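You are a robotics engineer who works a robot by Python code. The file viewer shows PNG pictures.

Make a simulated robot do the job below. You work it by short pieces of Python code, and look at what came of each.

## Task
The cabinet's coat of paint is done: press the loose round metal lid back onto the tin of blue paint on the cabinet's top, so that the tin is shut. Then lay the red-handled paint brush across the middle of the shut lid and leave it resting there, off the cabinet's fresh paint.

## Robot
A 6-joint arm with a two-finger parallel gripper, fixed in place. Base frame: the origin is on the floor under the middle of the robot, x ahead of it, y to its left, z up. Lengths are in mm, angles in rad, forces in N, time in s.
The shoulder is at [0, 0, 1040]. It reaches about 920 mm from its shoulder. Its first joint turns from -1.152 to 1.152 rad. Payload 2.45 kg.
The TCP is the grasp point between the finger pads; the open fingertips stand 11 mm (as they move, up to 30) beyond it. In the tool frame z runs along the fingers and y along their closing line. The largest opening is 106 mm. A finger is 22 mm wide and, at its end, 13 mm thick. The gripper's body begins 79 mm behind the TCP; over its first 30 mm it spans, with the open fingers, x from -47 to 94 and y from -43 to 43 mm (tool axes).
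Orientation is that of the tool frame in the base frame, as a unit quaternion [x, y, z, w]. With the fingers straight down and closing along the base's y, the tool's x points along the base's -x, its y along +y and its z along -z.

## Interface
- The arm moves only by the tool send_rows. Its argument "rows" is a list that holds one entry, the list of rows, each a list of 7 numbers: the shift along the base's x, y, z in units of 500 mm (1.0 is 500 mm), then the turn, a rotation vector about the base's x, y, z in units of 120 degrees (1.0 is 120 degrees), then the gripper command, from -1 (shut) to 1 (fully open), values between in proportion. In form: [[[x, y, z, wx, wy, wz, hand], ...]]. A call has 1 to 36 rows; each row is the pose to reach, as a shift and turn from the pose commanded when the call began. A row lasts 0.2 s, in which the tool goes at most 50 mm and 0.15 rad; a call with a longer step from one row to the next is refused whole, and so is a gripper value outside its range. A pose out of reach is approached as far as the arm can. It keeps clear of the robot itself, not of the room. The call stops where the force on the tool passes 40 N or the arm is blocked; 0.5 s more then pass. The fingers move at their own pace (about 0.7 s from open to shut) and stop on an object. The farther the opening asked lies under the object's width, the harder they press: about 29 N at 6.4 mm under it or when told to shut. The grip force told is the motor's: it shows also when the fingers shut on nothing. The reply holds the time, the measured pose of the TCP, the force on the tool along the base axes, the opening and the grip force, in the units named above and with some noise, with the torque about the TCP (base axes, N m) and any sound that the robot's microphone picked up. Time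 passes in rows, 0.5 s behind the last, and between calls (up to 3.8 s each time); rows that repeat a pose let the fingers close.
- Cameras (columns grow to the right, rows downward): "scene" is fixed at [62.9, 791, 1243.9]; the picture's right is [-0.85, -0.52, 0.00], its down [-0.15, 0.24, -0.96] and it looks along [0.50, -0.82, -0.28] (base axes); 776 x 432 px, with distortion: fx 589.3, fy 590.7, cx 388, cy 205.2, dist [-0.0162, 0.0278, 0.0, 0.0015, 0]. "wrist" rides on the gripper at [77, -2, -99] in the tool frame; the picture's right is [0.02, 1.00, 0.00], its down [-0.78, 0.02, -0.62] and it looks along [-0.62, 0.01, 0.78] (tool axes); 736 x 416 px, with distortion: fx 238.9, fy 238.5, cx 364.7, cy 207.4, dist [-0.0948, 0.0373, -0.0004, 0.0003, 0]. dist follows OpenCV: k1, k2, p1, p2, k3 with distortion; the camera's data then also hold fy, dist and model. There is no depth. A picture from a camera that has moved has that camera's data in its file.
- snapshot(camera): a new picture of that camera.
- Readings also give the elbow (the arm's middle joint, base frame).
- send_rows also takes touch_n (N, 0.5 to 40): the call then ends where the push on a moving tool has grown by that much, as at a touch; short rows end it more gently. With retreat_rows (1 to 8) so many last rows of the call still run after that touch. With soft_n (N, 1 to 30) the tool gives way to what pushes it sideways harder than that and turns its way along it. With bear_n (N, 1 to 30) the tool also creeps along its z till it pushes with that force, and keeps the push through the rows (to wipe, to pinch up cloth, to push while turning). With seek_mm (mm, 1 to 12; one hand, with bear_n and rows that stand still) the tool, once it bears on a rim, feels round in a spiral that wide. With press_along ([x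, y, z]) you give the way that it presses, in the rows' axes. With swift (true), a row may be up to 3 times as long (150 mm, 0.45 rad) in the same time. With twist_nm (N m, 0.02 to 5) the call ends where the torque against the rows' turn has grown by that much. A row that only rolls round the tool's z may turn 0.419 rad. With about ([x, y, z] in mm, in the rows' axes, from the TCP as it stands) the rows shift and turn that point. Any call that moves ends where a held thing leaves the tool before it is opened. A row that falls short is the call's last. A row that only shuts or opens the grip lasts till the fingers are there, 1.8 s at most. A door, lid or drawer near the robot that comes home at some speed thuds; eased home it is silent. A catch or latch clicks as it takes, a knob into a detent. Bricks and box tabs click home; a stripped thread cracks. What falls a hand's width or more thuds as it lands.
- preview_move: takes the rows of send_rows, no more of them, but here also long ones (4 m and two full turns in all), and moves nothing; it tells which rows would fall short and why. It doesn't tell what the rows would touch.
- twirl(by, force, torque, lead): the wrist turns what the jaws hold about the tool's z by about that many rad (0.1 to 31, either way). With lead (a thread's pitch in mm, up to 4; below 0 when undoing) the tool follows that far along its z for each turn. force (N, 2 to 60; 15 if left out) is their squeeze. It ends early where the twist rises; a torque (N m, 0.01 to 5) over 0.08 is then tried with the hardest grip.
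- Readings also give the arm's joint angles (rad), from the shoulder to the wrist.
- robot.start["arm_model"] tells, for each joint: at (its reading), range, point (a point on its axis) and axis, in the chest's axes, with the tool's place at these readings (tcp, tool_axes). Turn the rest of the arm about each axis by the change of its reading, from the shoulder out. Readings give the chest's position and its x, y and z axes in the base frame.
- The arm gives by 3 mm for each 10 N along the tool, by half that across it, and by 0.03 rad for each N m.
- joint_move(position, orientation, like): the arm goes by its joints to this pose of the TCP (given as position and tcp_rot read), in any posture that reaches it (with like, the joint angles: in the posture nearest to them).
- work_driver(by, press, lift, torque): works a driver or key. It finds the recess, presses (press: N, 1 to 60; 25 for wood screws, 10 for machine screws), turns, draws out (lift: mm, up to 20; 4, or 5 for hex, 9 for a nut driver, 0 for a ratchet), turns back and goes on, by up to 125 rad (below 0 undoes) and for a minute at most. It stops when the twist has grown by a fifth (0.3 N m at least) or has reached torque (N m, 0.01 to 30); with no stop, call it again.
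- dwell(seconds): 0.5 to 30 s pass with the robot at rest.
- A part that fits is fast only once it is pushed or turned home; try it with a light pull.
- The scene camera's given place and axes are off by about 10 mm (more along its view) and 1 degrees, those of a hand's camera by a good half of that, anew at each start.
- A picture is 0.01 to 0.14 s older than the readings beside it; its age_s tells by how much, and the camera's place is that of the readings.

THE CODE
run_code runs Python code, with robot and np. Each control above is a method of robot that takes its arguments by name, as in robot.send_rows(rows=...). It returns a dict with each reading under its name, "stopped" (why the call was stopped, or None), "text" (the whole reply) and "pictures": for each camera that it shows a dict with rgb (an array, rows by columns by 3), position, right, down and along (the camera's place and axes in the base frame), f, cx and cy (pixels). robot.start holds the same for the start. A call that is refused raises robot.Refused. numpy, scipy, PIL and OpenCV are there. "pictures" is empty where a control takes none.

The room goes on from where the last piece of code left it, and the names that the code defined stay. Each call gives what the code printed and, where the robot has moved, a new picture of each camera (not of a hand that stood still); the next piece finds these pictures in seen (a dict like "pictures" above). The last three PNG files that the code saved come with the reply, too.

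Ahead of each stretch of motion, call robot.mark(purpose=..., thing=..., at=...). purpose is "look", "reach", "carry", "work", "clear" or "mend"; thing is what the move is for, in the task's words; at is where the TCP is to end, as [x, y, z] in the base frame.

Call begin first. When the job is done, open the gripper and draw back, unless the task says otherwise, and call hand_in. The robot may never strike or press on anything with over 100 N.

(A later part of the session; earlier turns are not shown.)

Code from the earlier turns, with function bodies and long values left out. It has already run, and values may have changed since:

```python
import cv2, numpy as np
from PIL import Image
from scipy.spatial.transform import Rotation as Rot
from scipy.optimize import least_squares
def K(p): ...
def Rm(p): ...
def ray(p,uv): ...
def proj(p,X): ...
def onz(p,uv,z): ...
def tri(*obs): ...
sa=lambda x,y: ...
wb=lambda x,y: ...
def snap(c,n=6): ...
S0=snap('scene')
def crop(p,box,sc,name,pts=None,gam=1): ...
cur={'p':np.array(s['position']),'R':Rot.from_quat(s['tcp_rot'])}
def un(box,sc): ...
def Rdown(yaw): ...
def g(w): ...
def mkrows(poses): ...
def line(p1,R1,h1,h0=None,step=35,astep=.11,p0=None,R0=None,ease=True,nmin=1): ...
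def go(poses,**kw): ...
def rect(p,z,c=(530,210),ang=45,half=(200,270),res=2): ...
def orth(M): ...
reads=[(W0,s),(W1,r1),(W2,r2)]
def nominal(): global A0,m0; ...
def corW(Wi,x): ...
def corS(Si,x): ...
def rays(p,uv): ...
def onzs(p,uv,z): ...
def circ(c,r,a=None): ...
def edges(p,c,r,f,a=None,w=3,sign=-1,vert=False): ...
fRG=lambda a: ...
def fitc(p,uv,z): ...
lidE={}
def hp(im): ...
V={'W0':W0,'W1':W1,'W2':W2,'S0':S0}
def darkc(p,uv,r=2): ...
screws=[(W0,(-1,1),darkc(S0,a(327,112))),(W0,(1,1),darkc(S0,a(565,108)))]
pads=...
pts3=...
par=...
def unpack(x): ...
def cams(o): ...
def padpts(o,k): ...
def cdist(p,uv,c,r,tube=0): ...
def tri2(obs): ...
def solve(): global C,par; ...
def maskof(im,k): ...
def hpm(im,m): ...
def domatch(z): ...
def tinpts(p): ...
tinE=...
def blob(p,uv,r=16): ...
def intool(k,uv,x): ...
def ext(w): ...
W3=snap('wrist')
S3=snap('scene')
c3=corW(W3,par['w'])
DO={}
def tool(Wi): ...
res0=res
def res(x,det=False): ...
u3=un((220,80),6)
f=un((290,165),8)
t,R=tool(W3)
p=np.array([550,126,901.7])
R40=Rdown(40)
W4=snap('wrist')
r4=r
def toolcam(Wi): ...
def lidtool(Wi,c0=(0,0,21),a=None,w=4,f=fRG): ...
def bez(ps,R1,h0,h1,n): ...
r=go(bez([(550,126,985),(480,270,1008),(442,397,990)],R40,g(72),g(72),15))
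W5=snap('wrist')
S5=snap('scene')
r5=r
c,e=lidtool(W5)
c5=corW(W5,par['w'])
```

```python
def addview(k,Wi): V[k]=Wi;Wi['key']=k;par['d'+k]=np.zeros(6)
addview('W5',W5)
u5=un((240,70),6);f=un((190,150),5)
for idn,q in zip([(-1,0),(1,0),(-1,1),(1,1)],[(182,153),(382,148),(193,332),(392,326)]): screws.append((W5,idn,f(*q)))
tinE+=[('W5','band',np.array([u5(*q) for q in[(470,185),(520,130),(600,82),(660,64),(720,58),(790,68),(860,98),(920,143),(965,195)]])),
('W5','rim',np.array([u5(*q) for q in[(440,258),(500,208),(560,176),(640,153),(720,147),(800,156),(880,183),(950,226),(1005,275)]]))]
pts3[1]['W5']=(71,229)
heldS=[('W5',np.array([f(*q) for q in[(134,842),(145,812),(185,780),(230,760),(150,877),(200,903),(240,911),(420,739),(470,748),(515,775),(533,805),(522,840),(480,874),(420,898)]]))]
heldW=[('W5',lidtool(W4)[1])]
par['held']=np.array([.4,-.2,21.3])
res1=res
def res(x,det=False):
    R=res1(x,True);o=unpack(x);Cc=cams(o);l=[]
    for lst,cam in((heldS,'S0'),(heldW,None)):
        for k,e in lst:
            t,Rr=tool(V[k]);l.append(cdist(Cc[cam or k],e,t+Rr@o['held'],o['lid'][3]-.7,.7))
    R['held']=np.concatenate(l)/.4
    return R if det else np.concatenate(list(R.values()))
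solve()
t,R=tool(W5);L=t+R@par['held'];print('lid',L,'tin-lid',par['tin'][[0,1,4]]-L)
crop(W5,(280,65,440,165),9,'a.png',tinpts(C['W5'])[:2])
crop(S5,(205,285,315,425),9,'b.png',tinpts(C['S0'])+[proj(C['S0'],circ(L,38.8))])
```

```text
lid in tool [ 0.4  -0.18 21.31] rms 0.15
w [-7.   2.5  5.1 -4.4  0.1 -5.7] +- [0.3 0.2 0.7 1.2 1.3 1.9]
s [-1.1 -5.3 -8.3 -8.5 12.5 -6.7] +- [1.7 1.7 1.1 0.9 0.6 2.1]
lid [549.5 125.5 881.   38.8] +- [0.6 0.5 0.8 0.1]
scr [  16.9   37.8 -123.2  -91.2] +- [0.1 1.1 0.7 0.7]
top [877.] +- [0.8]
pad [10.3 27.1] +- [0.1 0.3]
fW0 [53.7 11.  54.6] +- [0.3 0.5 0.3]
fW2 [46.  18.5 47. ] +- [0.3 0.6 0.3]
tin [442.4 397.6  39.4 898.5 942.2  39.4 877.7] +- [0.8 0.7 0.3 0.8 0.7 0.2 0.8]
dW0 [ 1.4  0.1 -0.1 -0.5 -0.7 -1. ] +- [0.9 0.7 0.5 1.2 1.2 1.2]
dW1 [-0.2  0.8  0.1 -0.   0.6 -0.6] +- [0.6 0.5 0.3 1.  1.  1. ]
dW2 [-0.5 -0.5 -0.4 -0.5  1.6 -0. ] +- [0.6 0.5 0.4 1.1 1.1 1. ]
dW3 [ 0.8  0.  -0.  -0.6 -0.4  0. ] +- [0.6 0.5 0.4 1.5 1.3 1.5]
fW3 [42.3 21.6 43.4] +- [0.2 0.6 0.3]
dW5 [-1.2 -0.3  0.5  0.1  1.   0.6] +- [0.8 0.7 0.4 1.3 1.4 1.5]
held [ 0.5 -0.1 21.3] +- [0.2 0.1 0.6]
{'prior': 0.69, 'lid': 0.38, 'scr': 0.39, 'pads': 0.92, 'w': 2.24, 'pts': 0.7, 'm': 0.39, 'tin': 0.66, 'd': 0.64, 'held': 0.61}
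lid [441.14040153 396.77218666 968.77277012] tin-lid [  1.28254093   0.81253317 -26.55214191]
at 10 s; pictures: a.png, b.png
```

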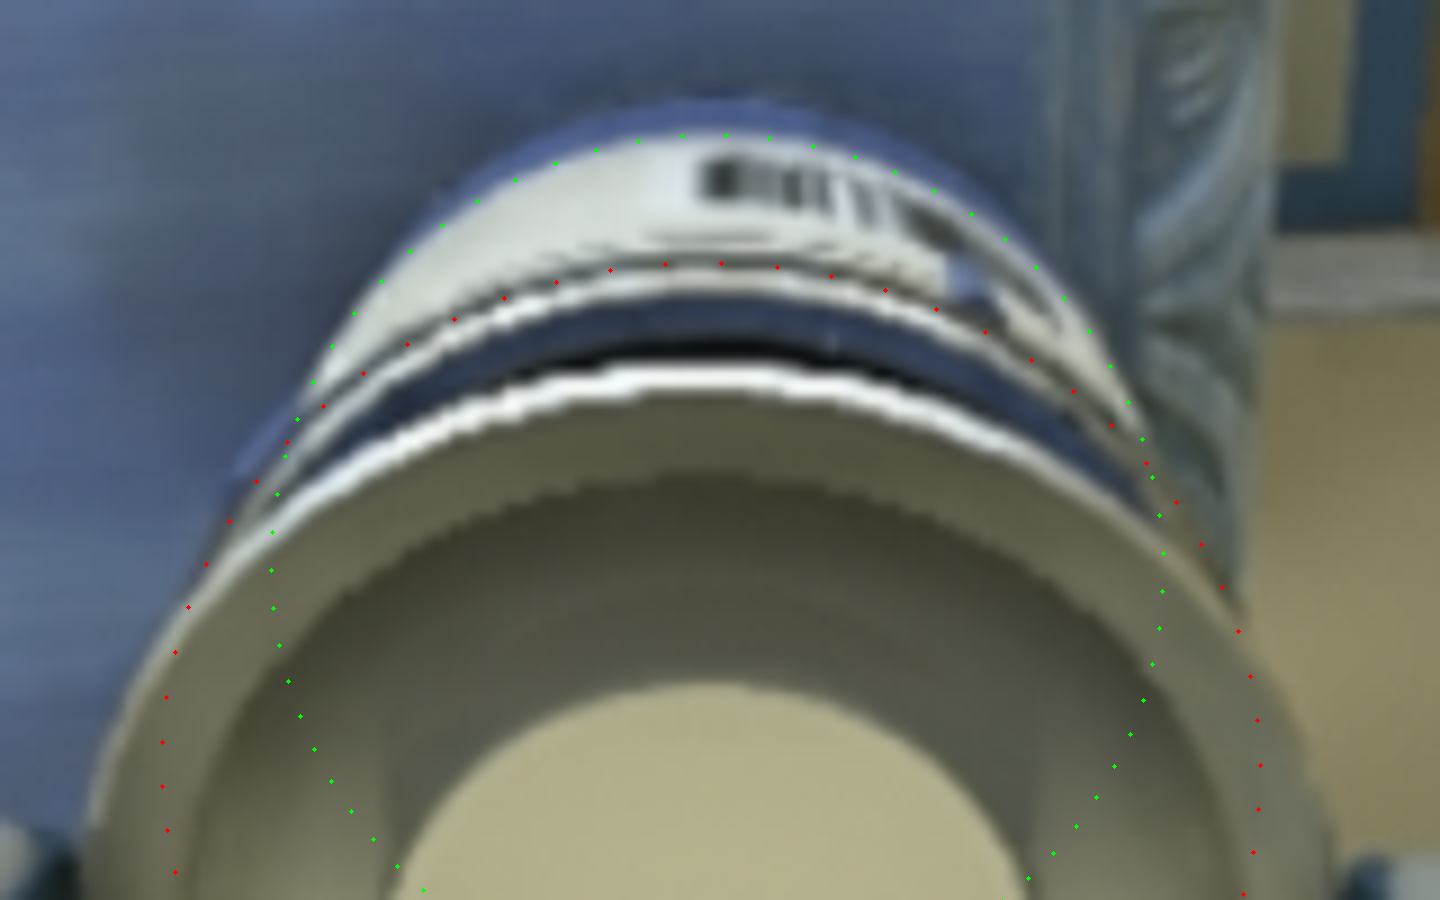

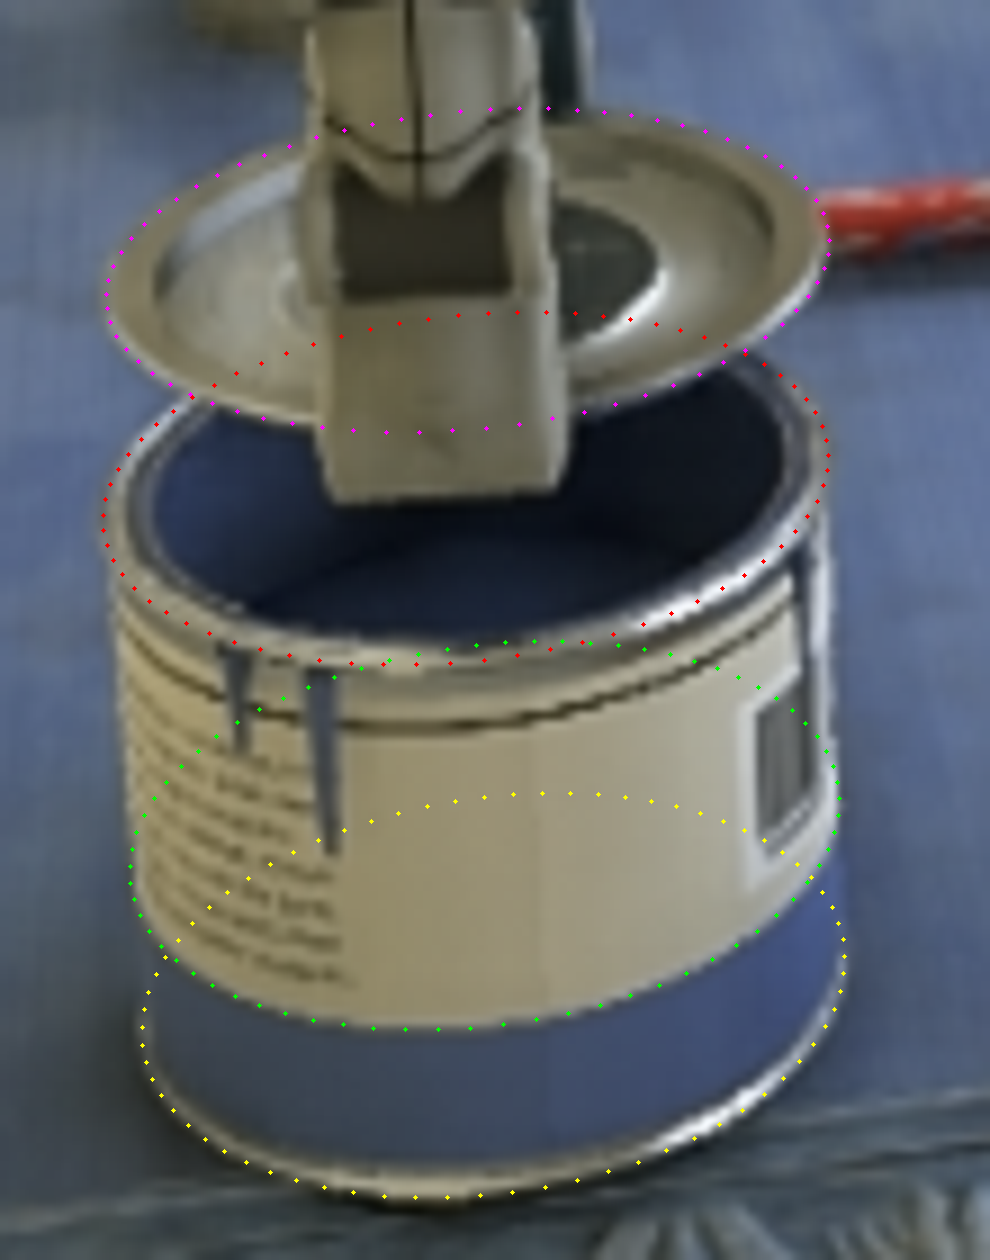

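```python
p0=cur['p']+[1.3,.8,0]
r=go([(p0-[0,0,d],R40,g(72)) for d in(5,10,15,18,20,21.5,22.5,23.5,24.5,25.5,26.5)],touch_n=3)
W6=snap('wrist');S6=snap('scene');r6=r;reads.append((W6,r6))
c,e=lidtool(W6,w=2);print(tool(W6)[0])
crop(W6,(240,70,480,260),6,'a.png',[e]+tinpts(corW(W6,par['w']))[1:2])
crop(S6,(205,285,315,425),9,'b.png')
```

```text
t: 12.3
position: [443.7, 397.8, 966.5]
tcp_rot: [-0.343, 0.939, 0.003, -0.001]
force: [0.4, 0.2, -0.1]
wrist_torque: [-0.01, 0.01, 0.02]
grip_width: 77.6
grip_force: 16.6
joint angles: [-0.728, 0.764, 0.0, 1.826, 0.005, 1.571, 0.03]
elbow: [160.1, 144.3, 1266.9]
joints allow a turn about the tool's z of: [2.967, -2.967]
chest position: [0.0, -0.6, 1041.1]
chest axes: [[1.0, 0.0, 0.0], [0.0, 1.0, 0.0], [0.0, 0.0, 1.0]]
stopped in row 11: the force on the tool changed by as much as was asked; the commanded pose now lies on the row's line, as far along as the tool got
lid in tool [ 0.86 -0.08 20.8 ] rms 0.31
[443.59847236 396.82579285 967.65983436]
at 12 s; pictures: scene, wrist, a.png, b.png
```

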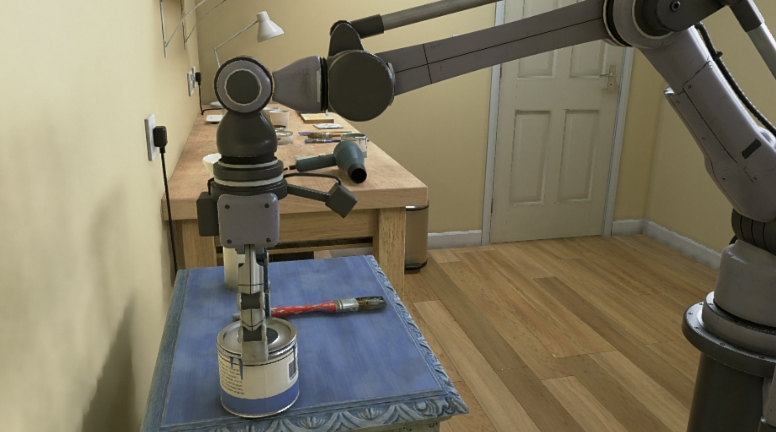

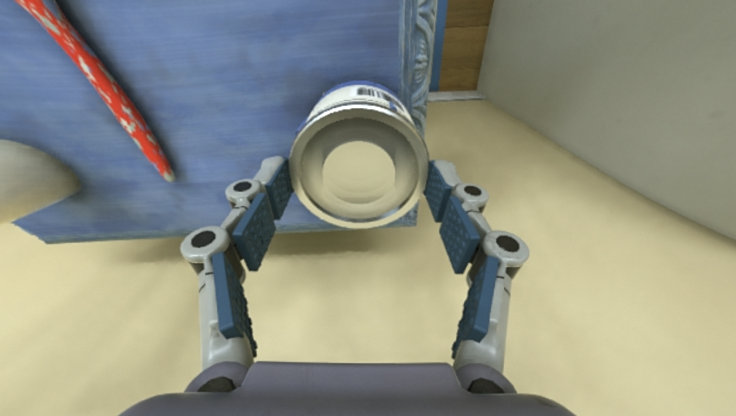

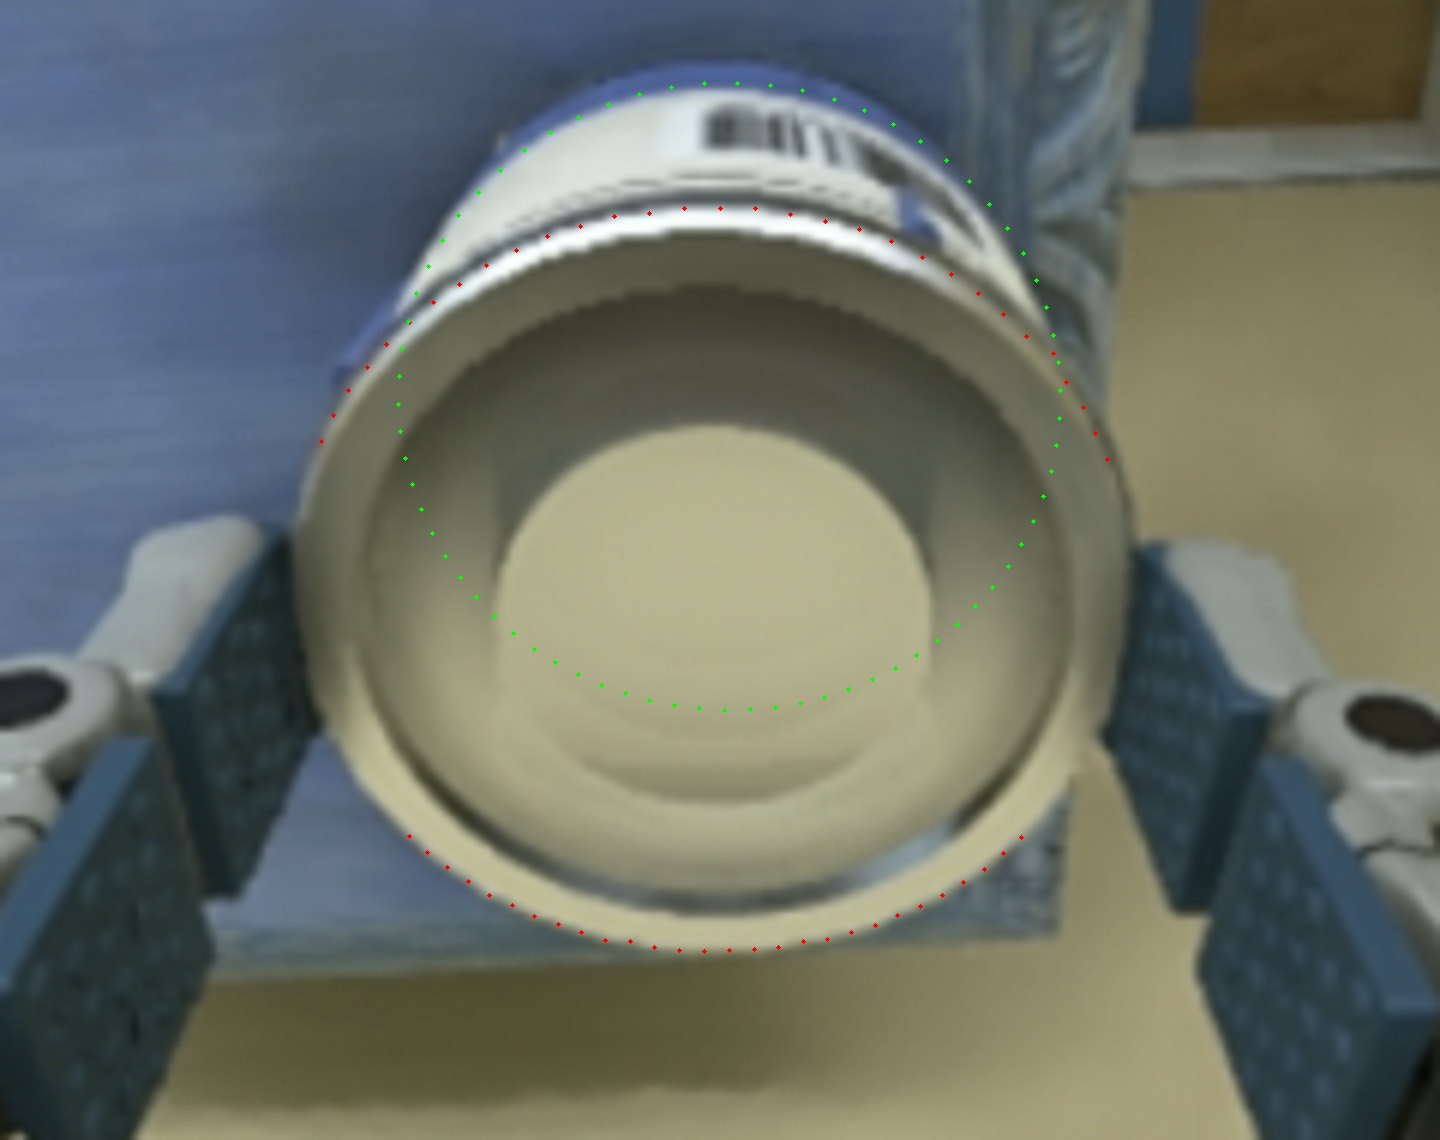

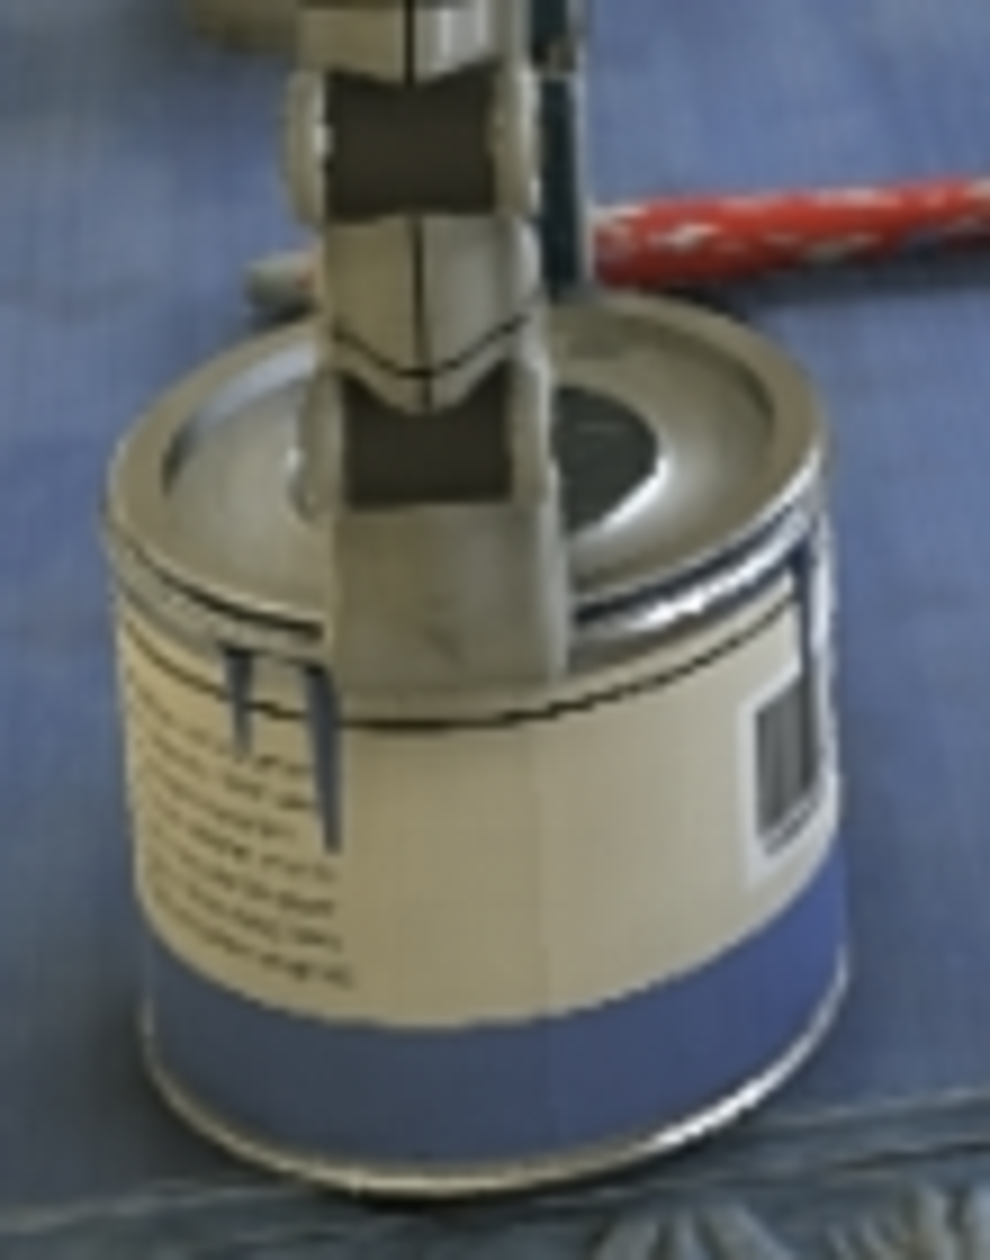

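```python
addview('W6',W6)
fb=lambda a:a[...,0]
def bandE(c,a): 
    tx,ty,rb,zb,zr,rr,z0=par['tin'];return edges(c,[tx,ty,zb],rb,fb,a=a,w=2.5,sign=1,vert=True)
tinE=[t for t in tinE if not(t[0]=='W5' and t[1]=='band')]
tinE+=[('W5','band',bandE(C['W5'],np.arange(175,262,5.))),('W6','band',bandE(corW(W6,par['w']),np.arange(175,262,5.)))]
t,R=tool(W6)
for idn in[(-1,0),(1,0),(-1,1),(1,1)]:
    q=proj(C['S0'],t+R@[idn[0]*par['scr'][0],par['scr'][1],par['scr'][2+idn[1]]])[0];d=darkc(S6,q);print(q,d);screws.append((W6,idn,d))
f=un((205,285),9)
heldS.append(('W6',np.array([f(*q) for q in[(108,490),(125,440),(180,385),(260,340),(620,293),(700,305),(780,345),(820,395),(829,430),(810,480),(740,545),(620,598),(290,622),(200,595),(135,548)]])))
solve()
t,R=tool(W6);L=t+R@par['held'];print('lid',L,'tin-lid',par['tin'][[0,1,4]]-L,R.T@(par['tin'][[0,1,4]]-L))
crop(S6,(205,305,315,375),12,'b.png',[proj(C['S0'],circ(L,38.8)),heldS[-1][1]])
crop(W6,(275,70,445,190),9,'a.png',gam=.8)
```

```text
[226.33825438 204.99024565] (np.float64(226.63825438275612), np.float64(206.49024564570155))
[265.94905039 203.9112808 ] (np.float64(266.29905038740117), np.float64(205.41128079538262))
[228.4790714  239.88355817] (np.float64(228.82907140218163), np.float64(241.13355817313135))
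[267.40751756 238.49092366] (np.float64(267.7075175552215), np.float64(239.8909236611086))
w [-7.   2.6  5.1 -4.2 -0.  -5.1] +- [0.3 0.2 0.7 1.2 1.3 1.8]
s [-0.5 -5.5 -8.2 -8.4 12.4 -7.2] +- [1.5 1.5 1.1 0.8 0.6 1.9]
lid [549.7 125.4 881.2  38.8] +- [0.6 0.5 0.7 0.1]
scr [  16.9   38.2 -123.2  -91.3] +- [0.1 1.1 0.7 0.7]
top [877.2] +- [0.7]
pad [10.3 27.1] +- [0.1 0.3]
fW0 [53.7 11.  54.6] +- [0.3 0.5 0.3]
fW2 [46.  18.5 47.1] +- [0.3 0.6 0.3]
tin [442.8 397.4  39.5 898.8 942.4  39.4 877.9] +- [0.6 0.6 0.2 0.8 0.7 0.2 0.8]
dW0 [ 1.5  0.2 -0.1 -0.2 -1.  -1.1] +- [0.8 0.7 0.5 1.1 1.2 1.2]
dW1 [-0.   0.7  0.2  0.1  0.5 -0.7] +- [0.5 0.5 0.3 1.  1.  1. ]
dW2 [-0.3 -0.6 -0.2 -0.4  1.7 -0.1] +- [0.5 0.5 0.3 1.1 1.1 1. ]
dW3 [ 1.  -0.1  0.1 -0.4 -0.3  0.1] +- [0.5 0.5 0.4 1.4 1.3 1.5]
fW3 [42.3 21.6 43.4] +- [0.2 0.6 0.3]
dW5 [-0.6 -0.6  0.6  0.4  0.7  0.8] +- [0.6 0.6 0.4 1.3 1.2 1.6]
held [ 0.5 -0.1 21.2] +- [0.2 0.1 0.6]
dW6 [-0.7  0.3 -0.6 -0.9  0.2 -0.2] +- [0.6 0.6 0.4 1.5 1.3 1.5]
{'prior': 0.68, 'lid': 0.38, 'scr': 0.4, 'pads': 0.92, 'w': 2.29, 'pts': 0.7, 'm': 0.39, 'tin': 0.57, 'd': 0.64, 'held': 0.64}
lid [442.56259588 396.78213906 945.80978465] tin-lid [ 0.24522748  0.61160969 -3.38887994] [-0.57679766  0.29625872  3.39090628]
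at 12 s; pictures: b.png, a.png
```

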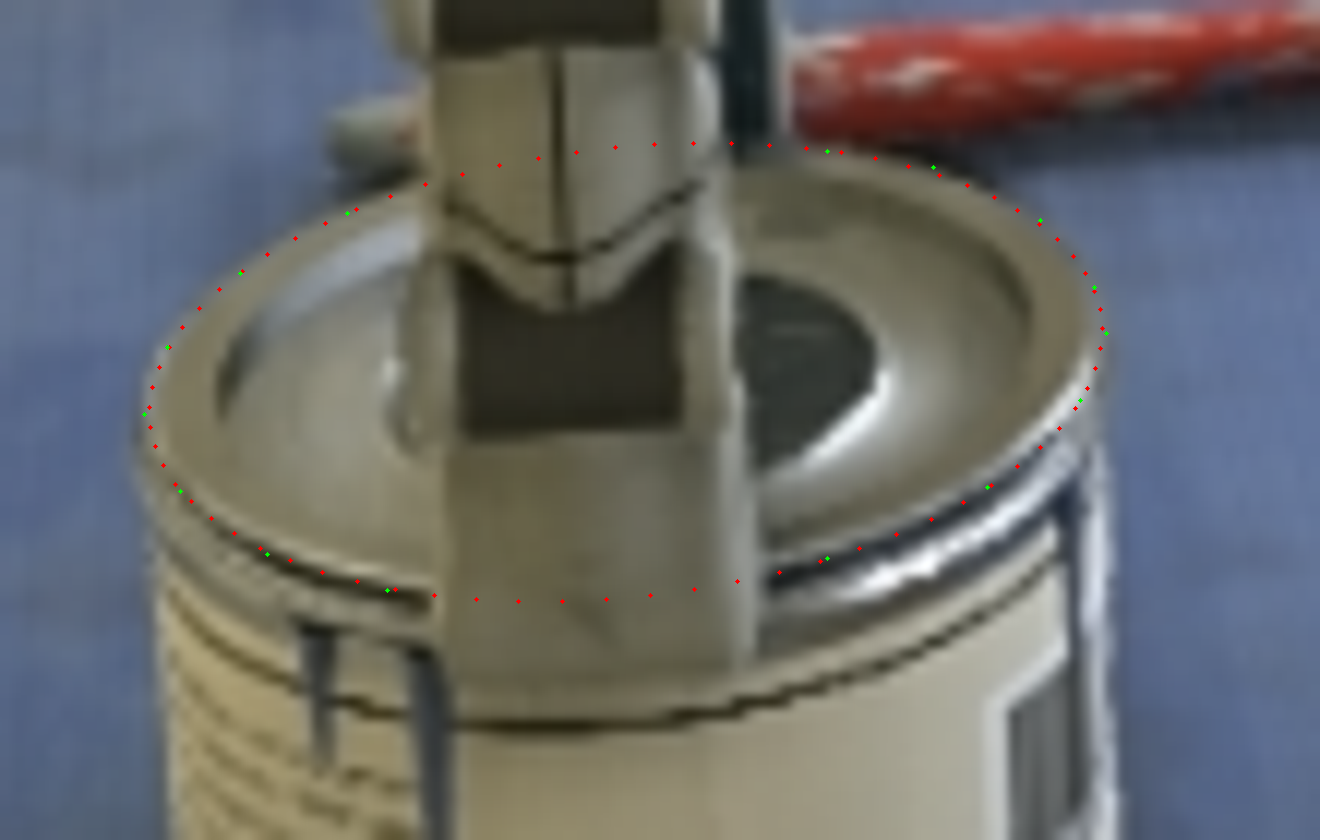

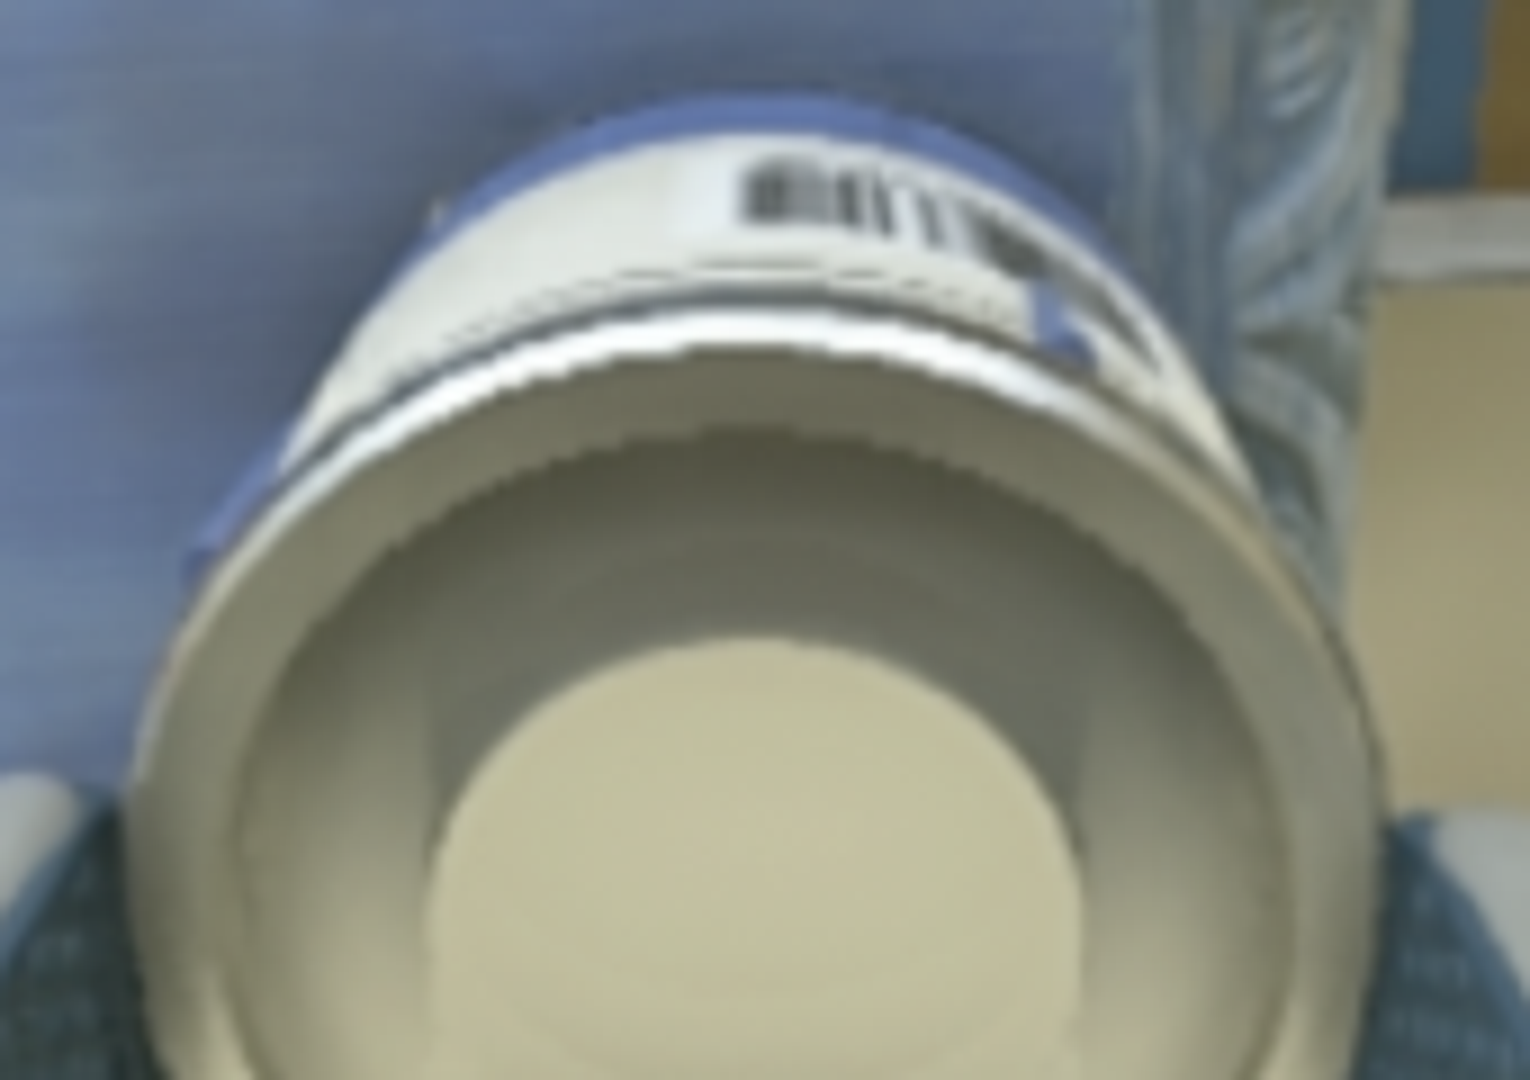

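```python
cur['p']=np.array([p0[0],p0[1],967.0]);pc=cur['p'].copy()
robot.mark(purpose='clear',thing='round metal lid',at=[443,398,977])
r=go([(pc,R40,g(85)),(pc+[0,0,3],R40,g(85)),(pc+[0,0,10],R40,g(85)),(pc+[0,0,13],R40,g(58)),(pc+[0,0,13],R40,g(29))])
W7=snap('wrist');S7=snap('scene');r7=r;reads.append((W7,r7))
crop(S7,(205,305,315,375),12,'b.png',[proj(C['S0'],circ(L,38.8))])
crop(W7,(260,60,460,240),6,'a.png',gam=.8)
```

```text
t: 14.2
position: [442.5, 397.6, 980.1]
tcp_rot: [-0.343, 0.939, 0.003, -0.001]
force: [-0.5, 0.0, -0.7]
wrist_torque: [0.03, 0.01, 0.03]
grip_width: 28.2
grip_force: 0.0
joint angles: [-0.728, 0.756, 0.0, 1.789, 0.005, 1.571, 0.03]
elbow: [159.5, 143.3, 1267.0]
joints allow a turn about the tool's z of: [2.967, -2.967]
chest position: [0.0, -0.6, 1041.1]
chest axes: [[1.0, 0.0, 0.0], [0.0, 1.0, 0.0], [0.0, 0.0, 1.0]]
at 14 s; pictures: scene, wrist, b.png, a.png
```

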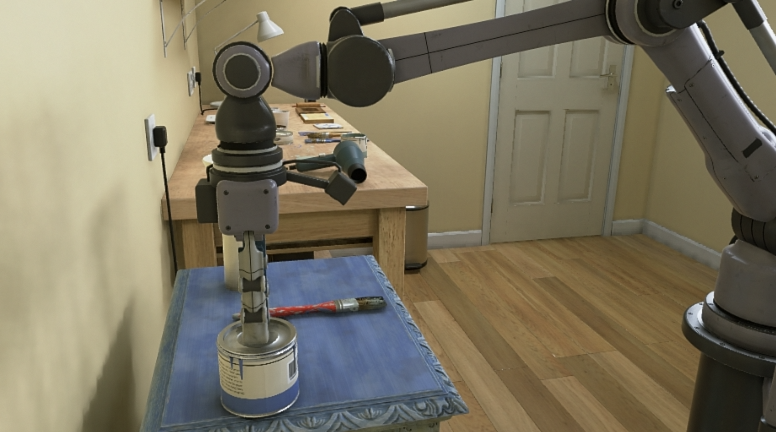

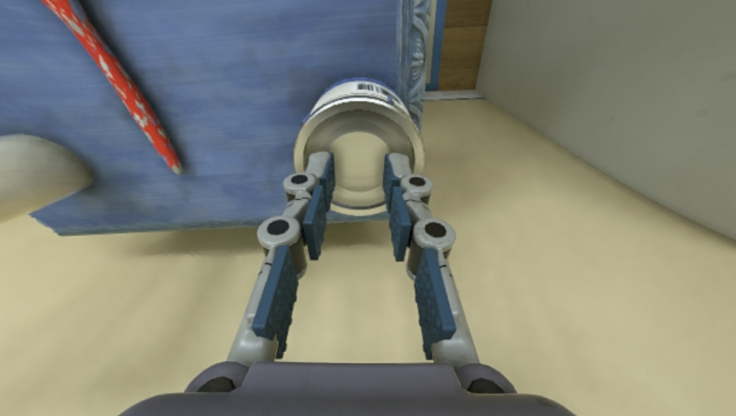

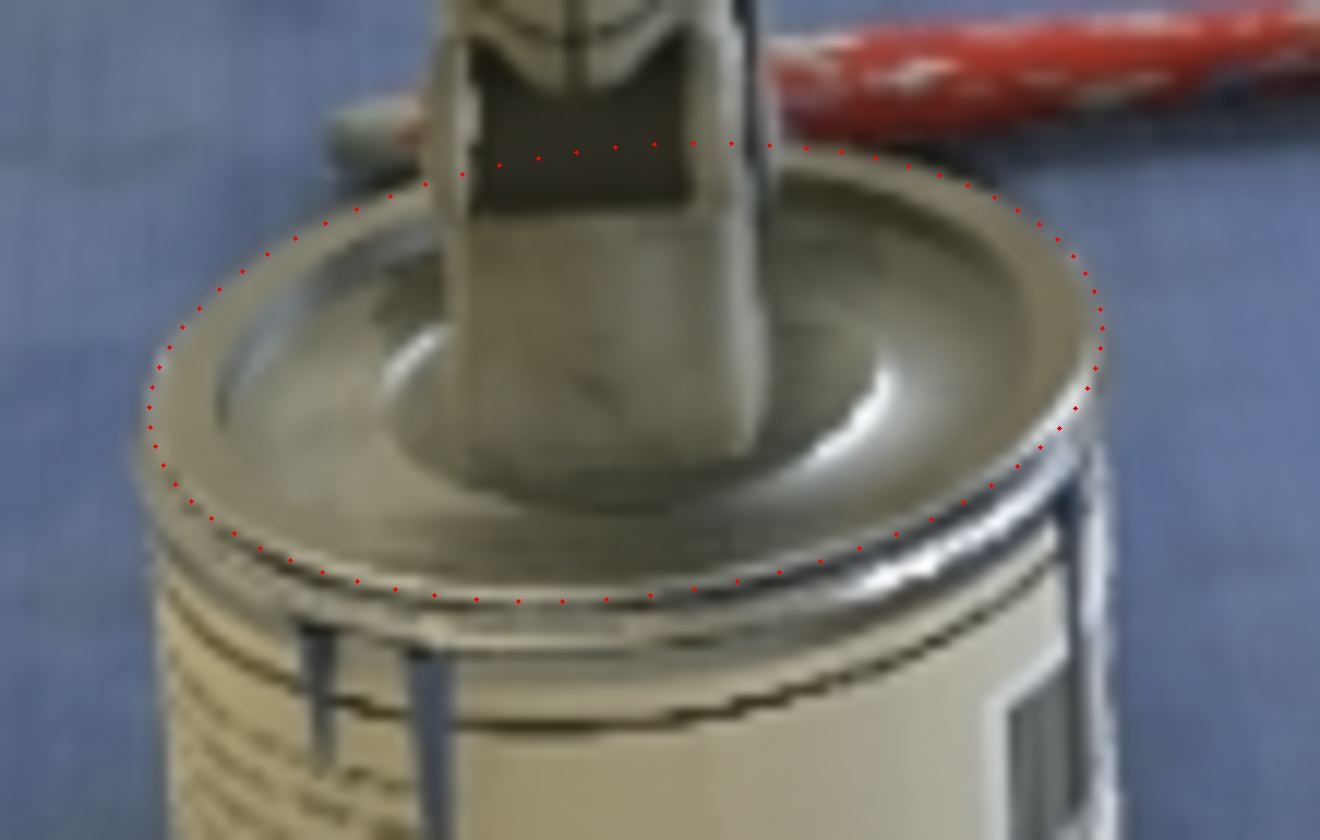

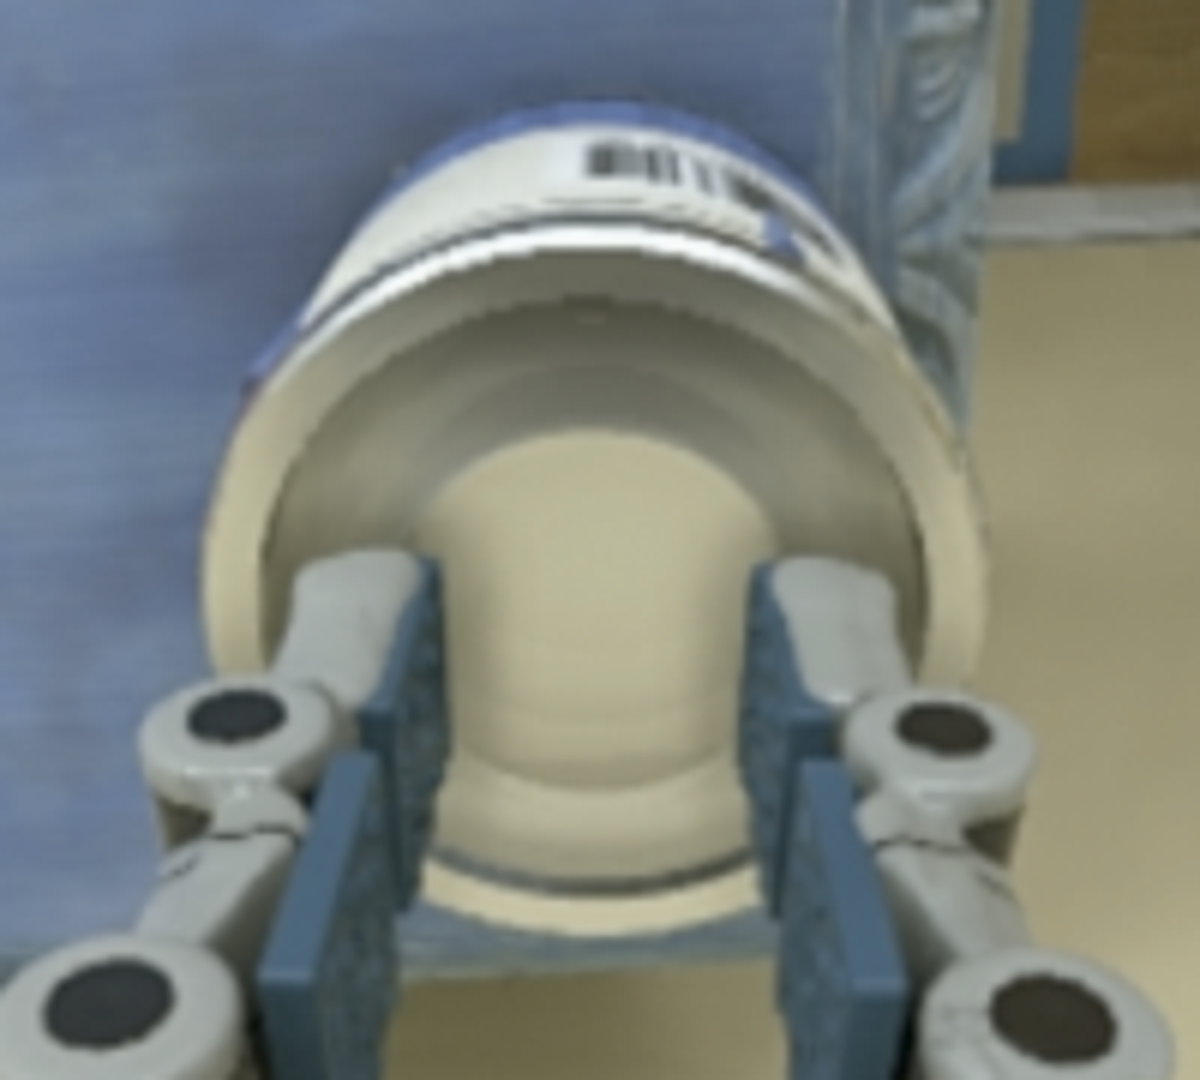

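```python
robot.mark(purpose='work',thing='round metal lid',at=[443,398,972])
r=go([(cur['p'].copy(),R40,g(29))]*5,bear_n=30)
W8=snap('wrist');S8=snap('scene');r8=r
crop(S8,(205,305,315,375),12,'b.png',[proj(C['S0'],circ(L,38.8))])
crop(W8,(260,60,460,240),6,'a.png',gam=.8)
```

```text
t: 15.6
position: [443.2, 396.6, 974.0]
tcp_rot: [-0.343, 0.939, 0.003, 0.001]
force: [1.5, 0.6, 31.6]
mean force: [1.28, 1.09, 19.77]
wrist_torque: [0.06, -0.03, -0.01]
grip_width: 29.9
grip_force: 4.5
joint angles: [-0.728, 0.757, 0.0, 1.803, 0.005, 1.567, 0.03]
elbow: [161.6, 141.0, 1265.6]
joints allow a turn about the tool's z of: [2.967, -2.967]
chest position: [-0.3, -0.9, 1041.1]
chest axes: [[1.0, 0.0, 0.0003], [0.0, 1.0, 0.0003], [-0.0003, -0.0003, 1.0]]
heard: snap
at 16 s; pictures: scene, wrist, b.png, a.png
```

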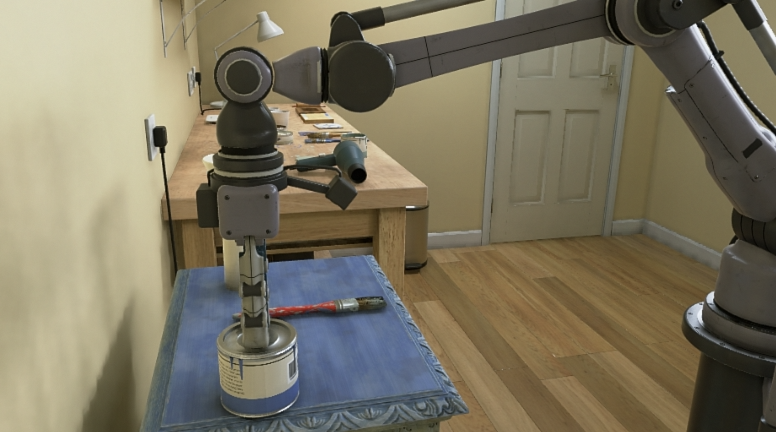

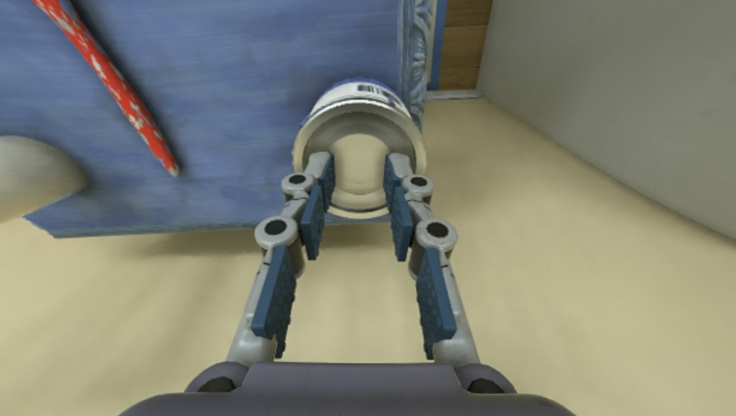

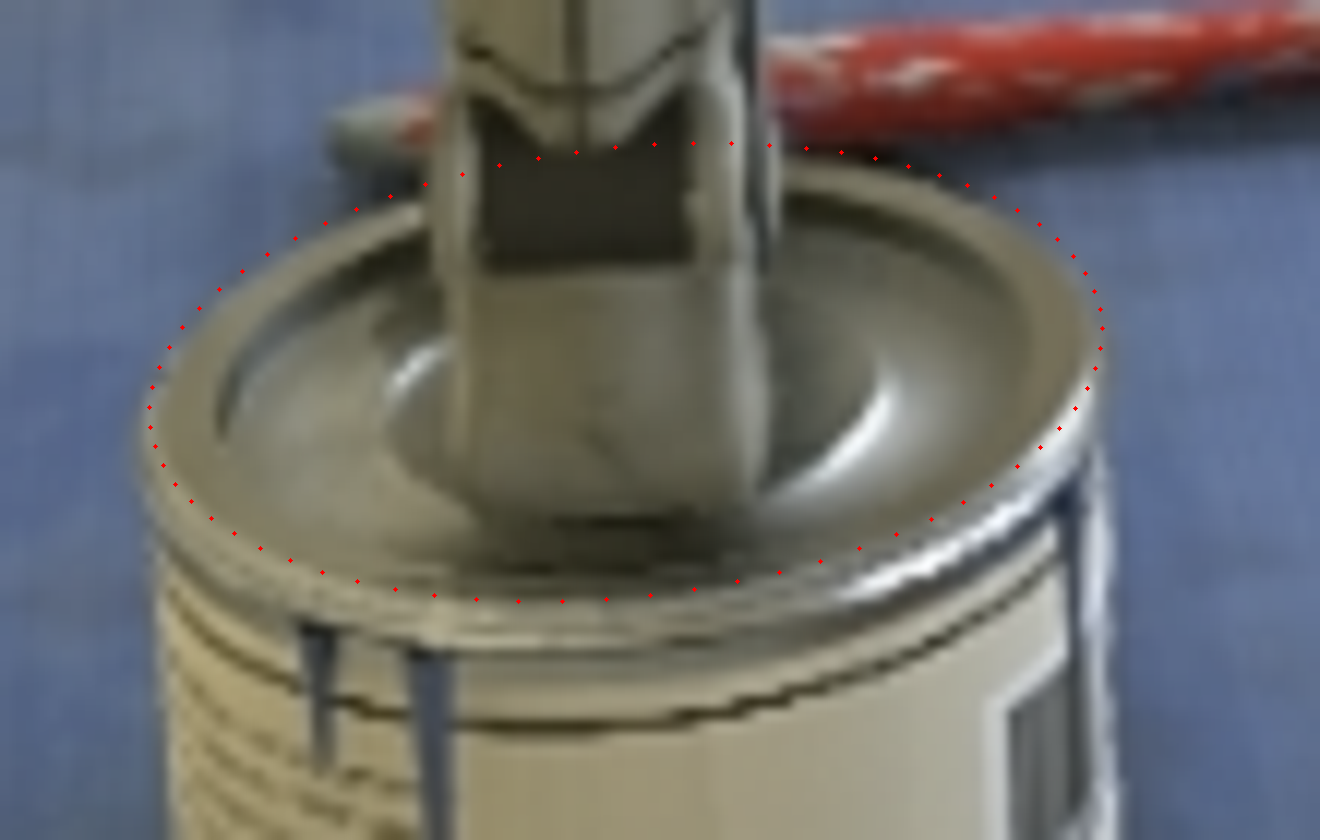

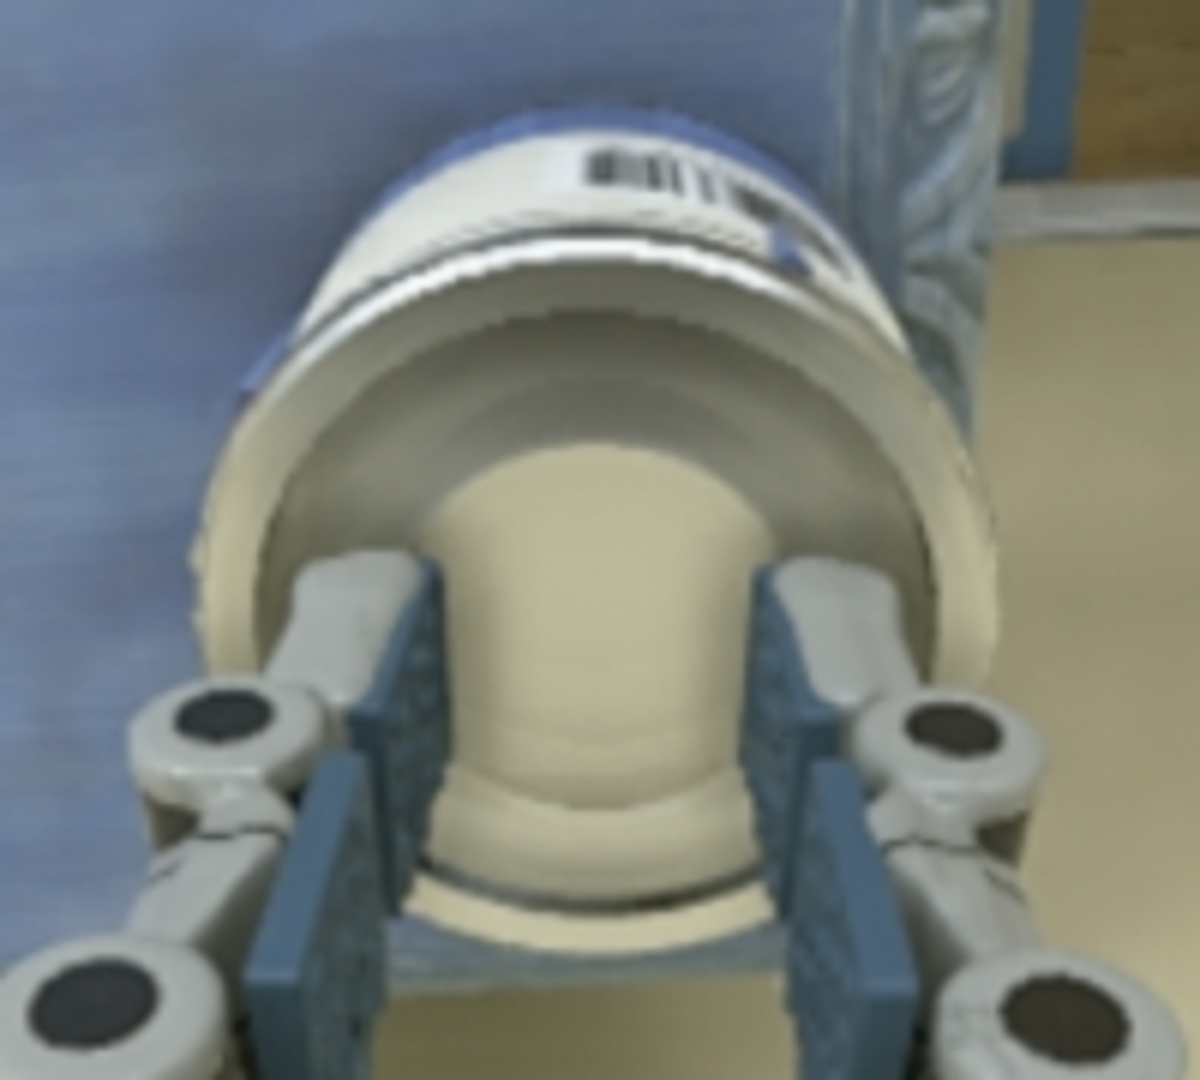

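```python
cb=(520,225)
ims=[rect(C[k],z,c=cb,half=(130,45),res=4)[0] for k,z in(('W1',887),('W2',887),('W3',887),('W5',887))]
im=np.hstack(ims).copy()
for i in range(0,1040,80): cv2.line(im,(0,i),(15,i),(255,255,0),1);cv2.putText(im,str(i//4-130),(18,i+4),0,.4,(255,255,0))
for j in range(4): cv2.line(im,(180+360*j,0),(180+360*j,1040),(0,255,0),1)
Image.fromarray(im).save('a.png')
crop(S0,(225,285,395,330),9,'b.png')
```

```text
at 16 s; pictures: a.png, b.png
```

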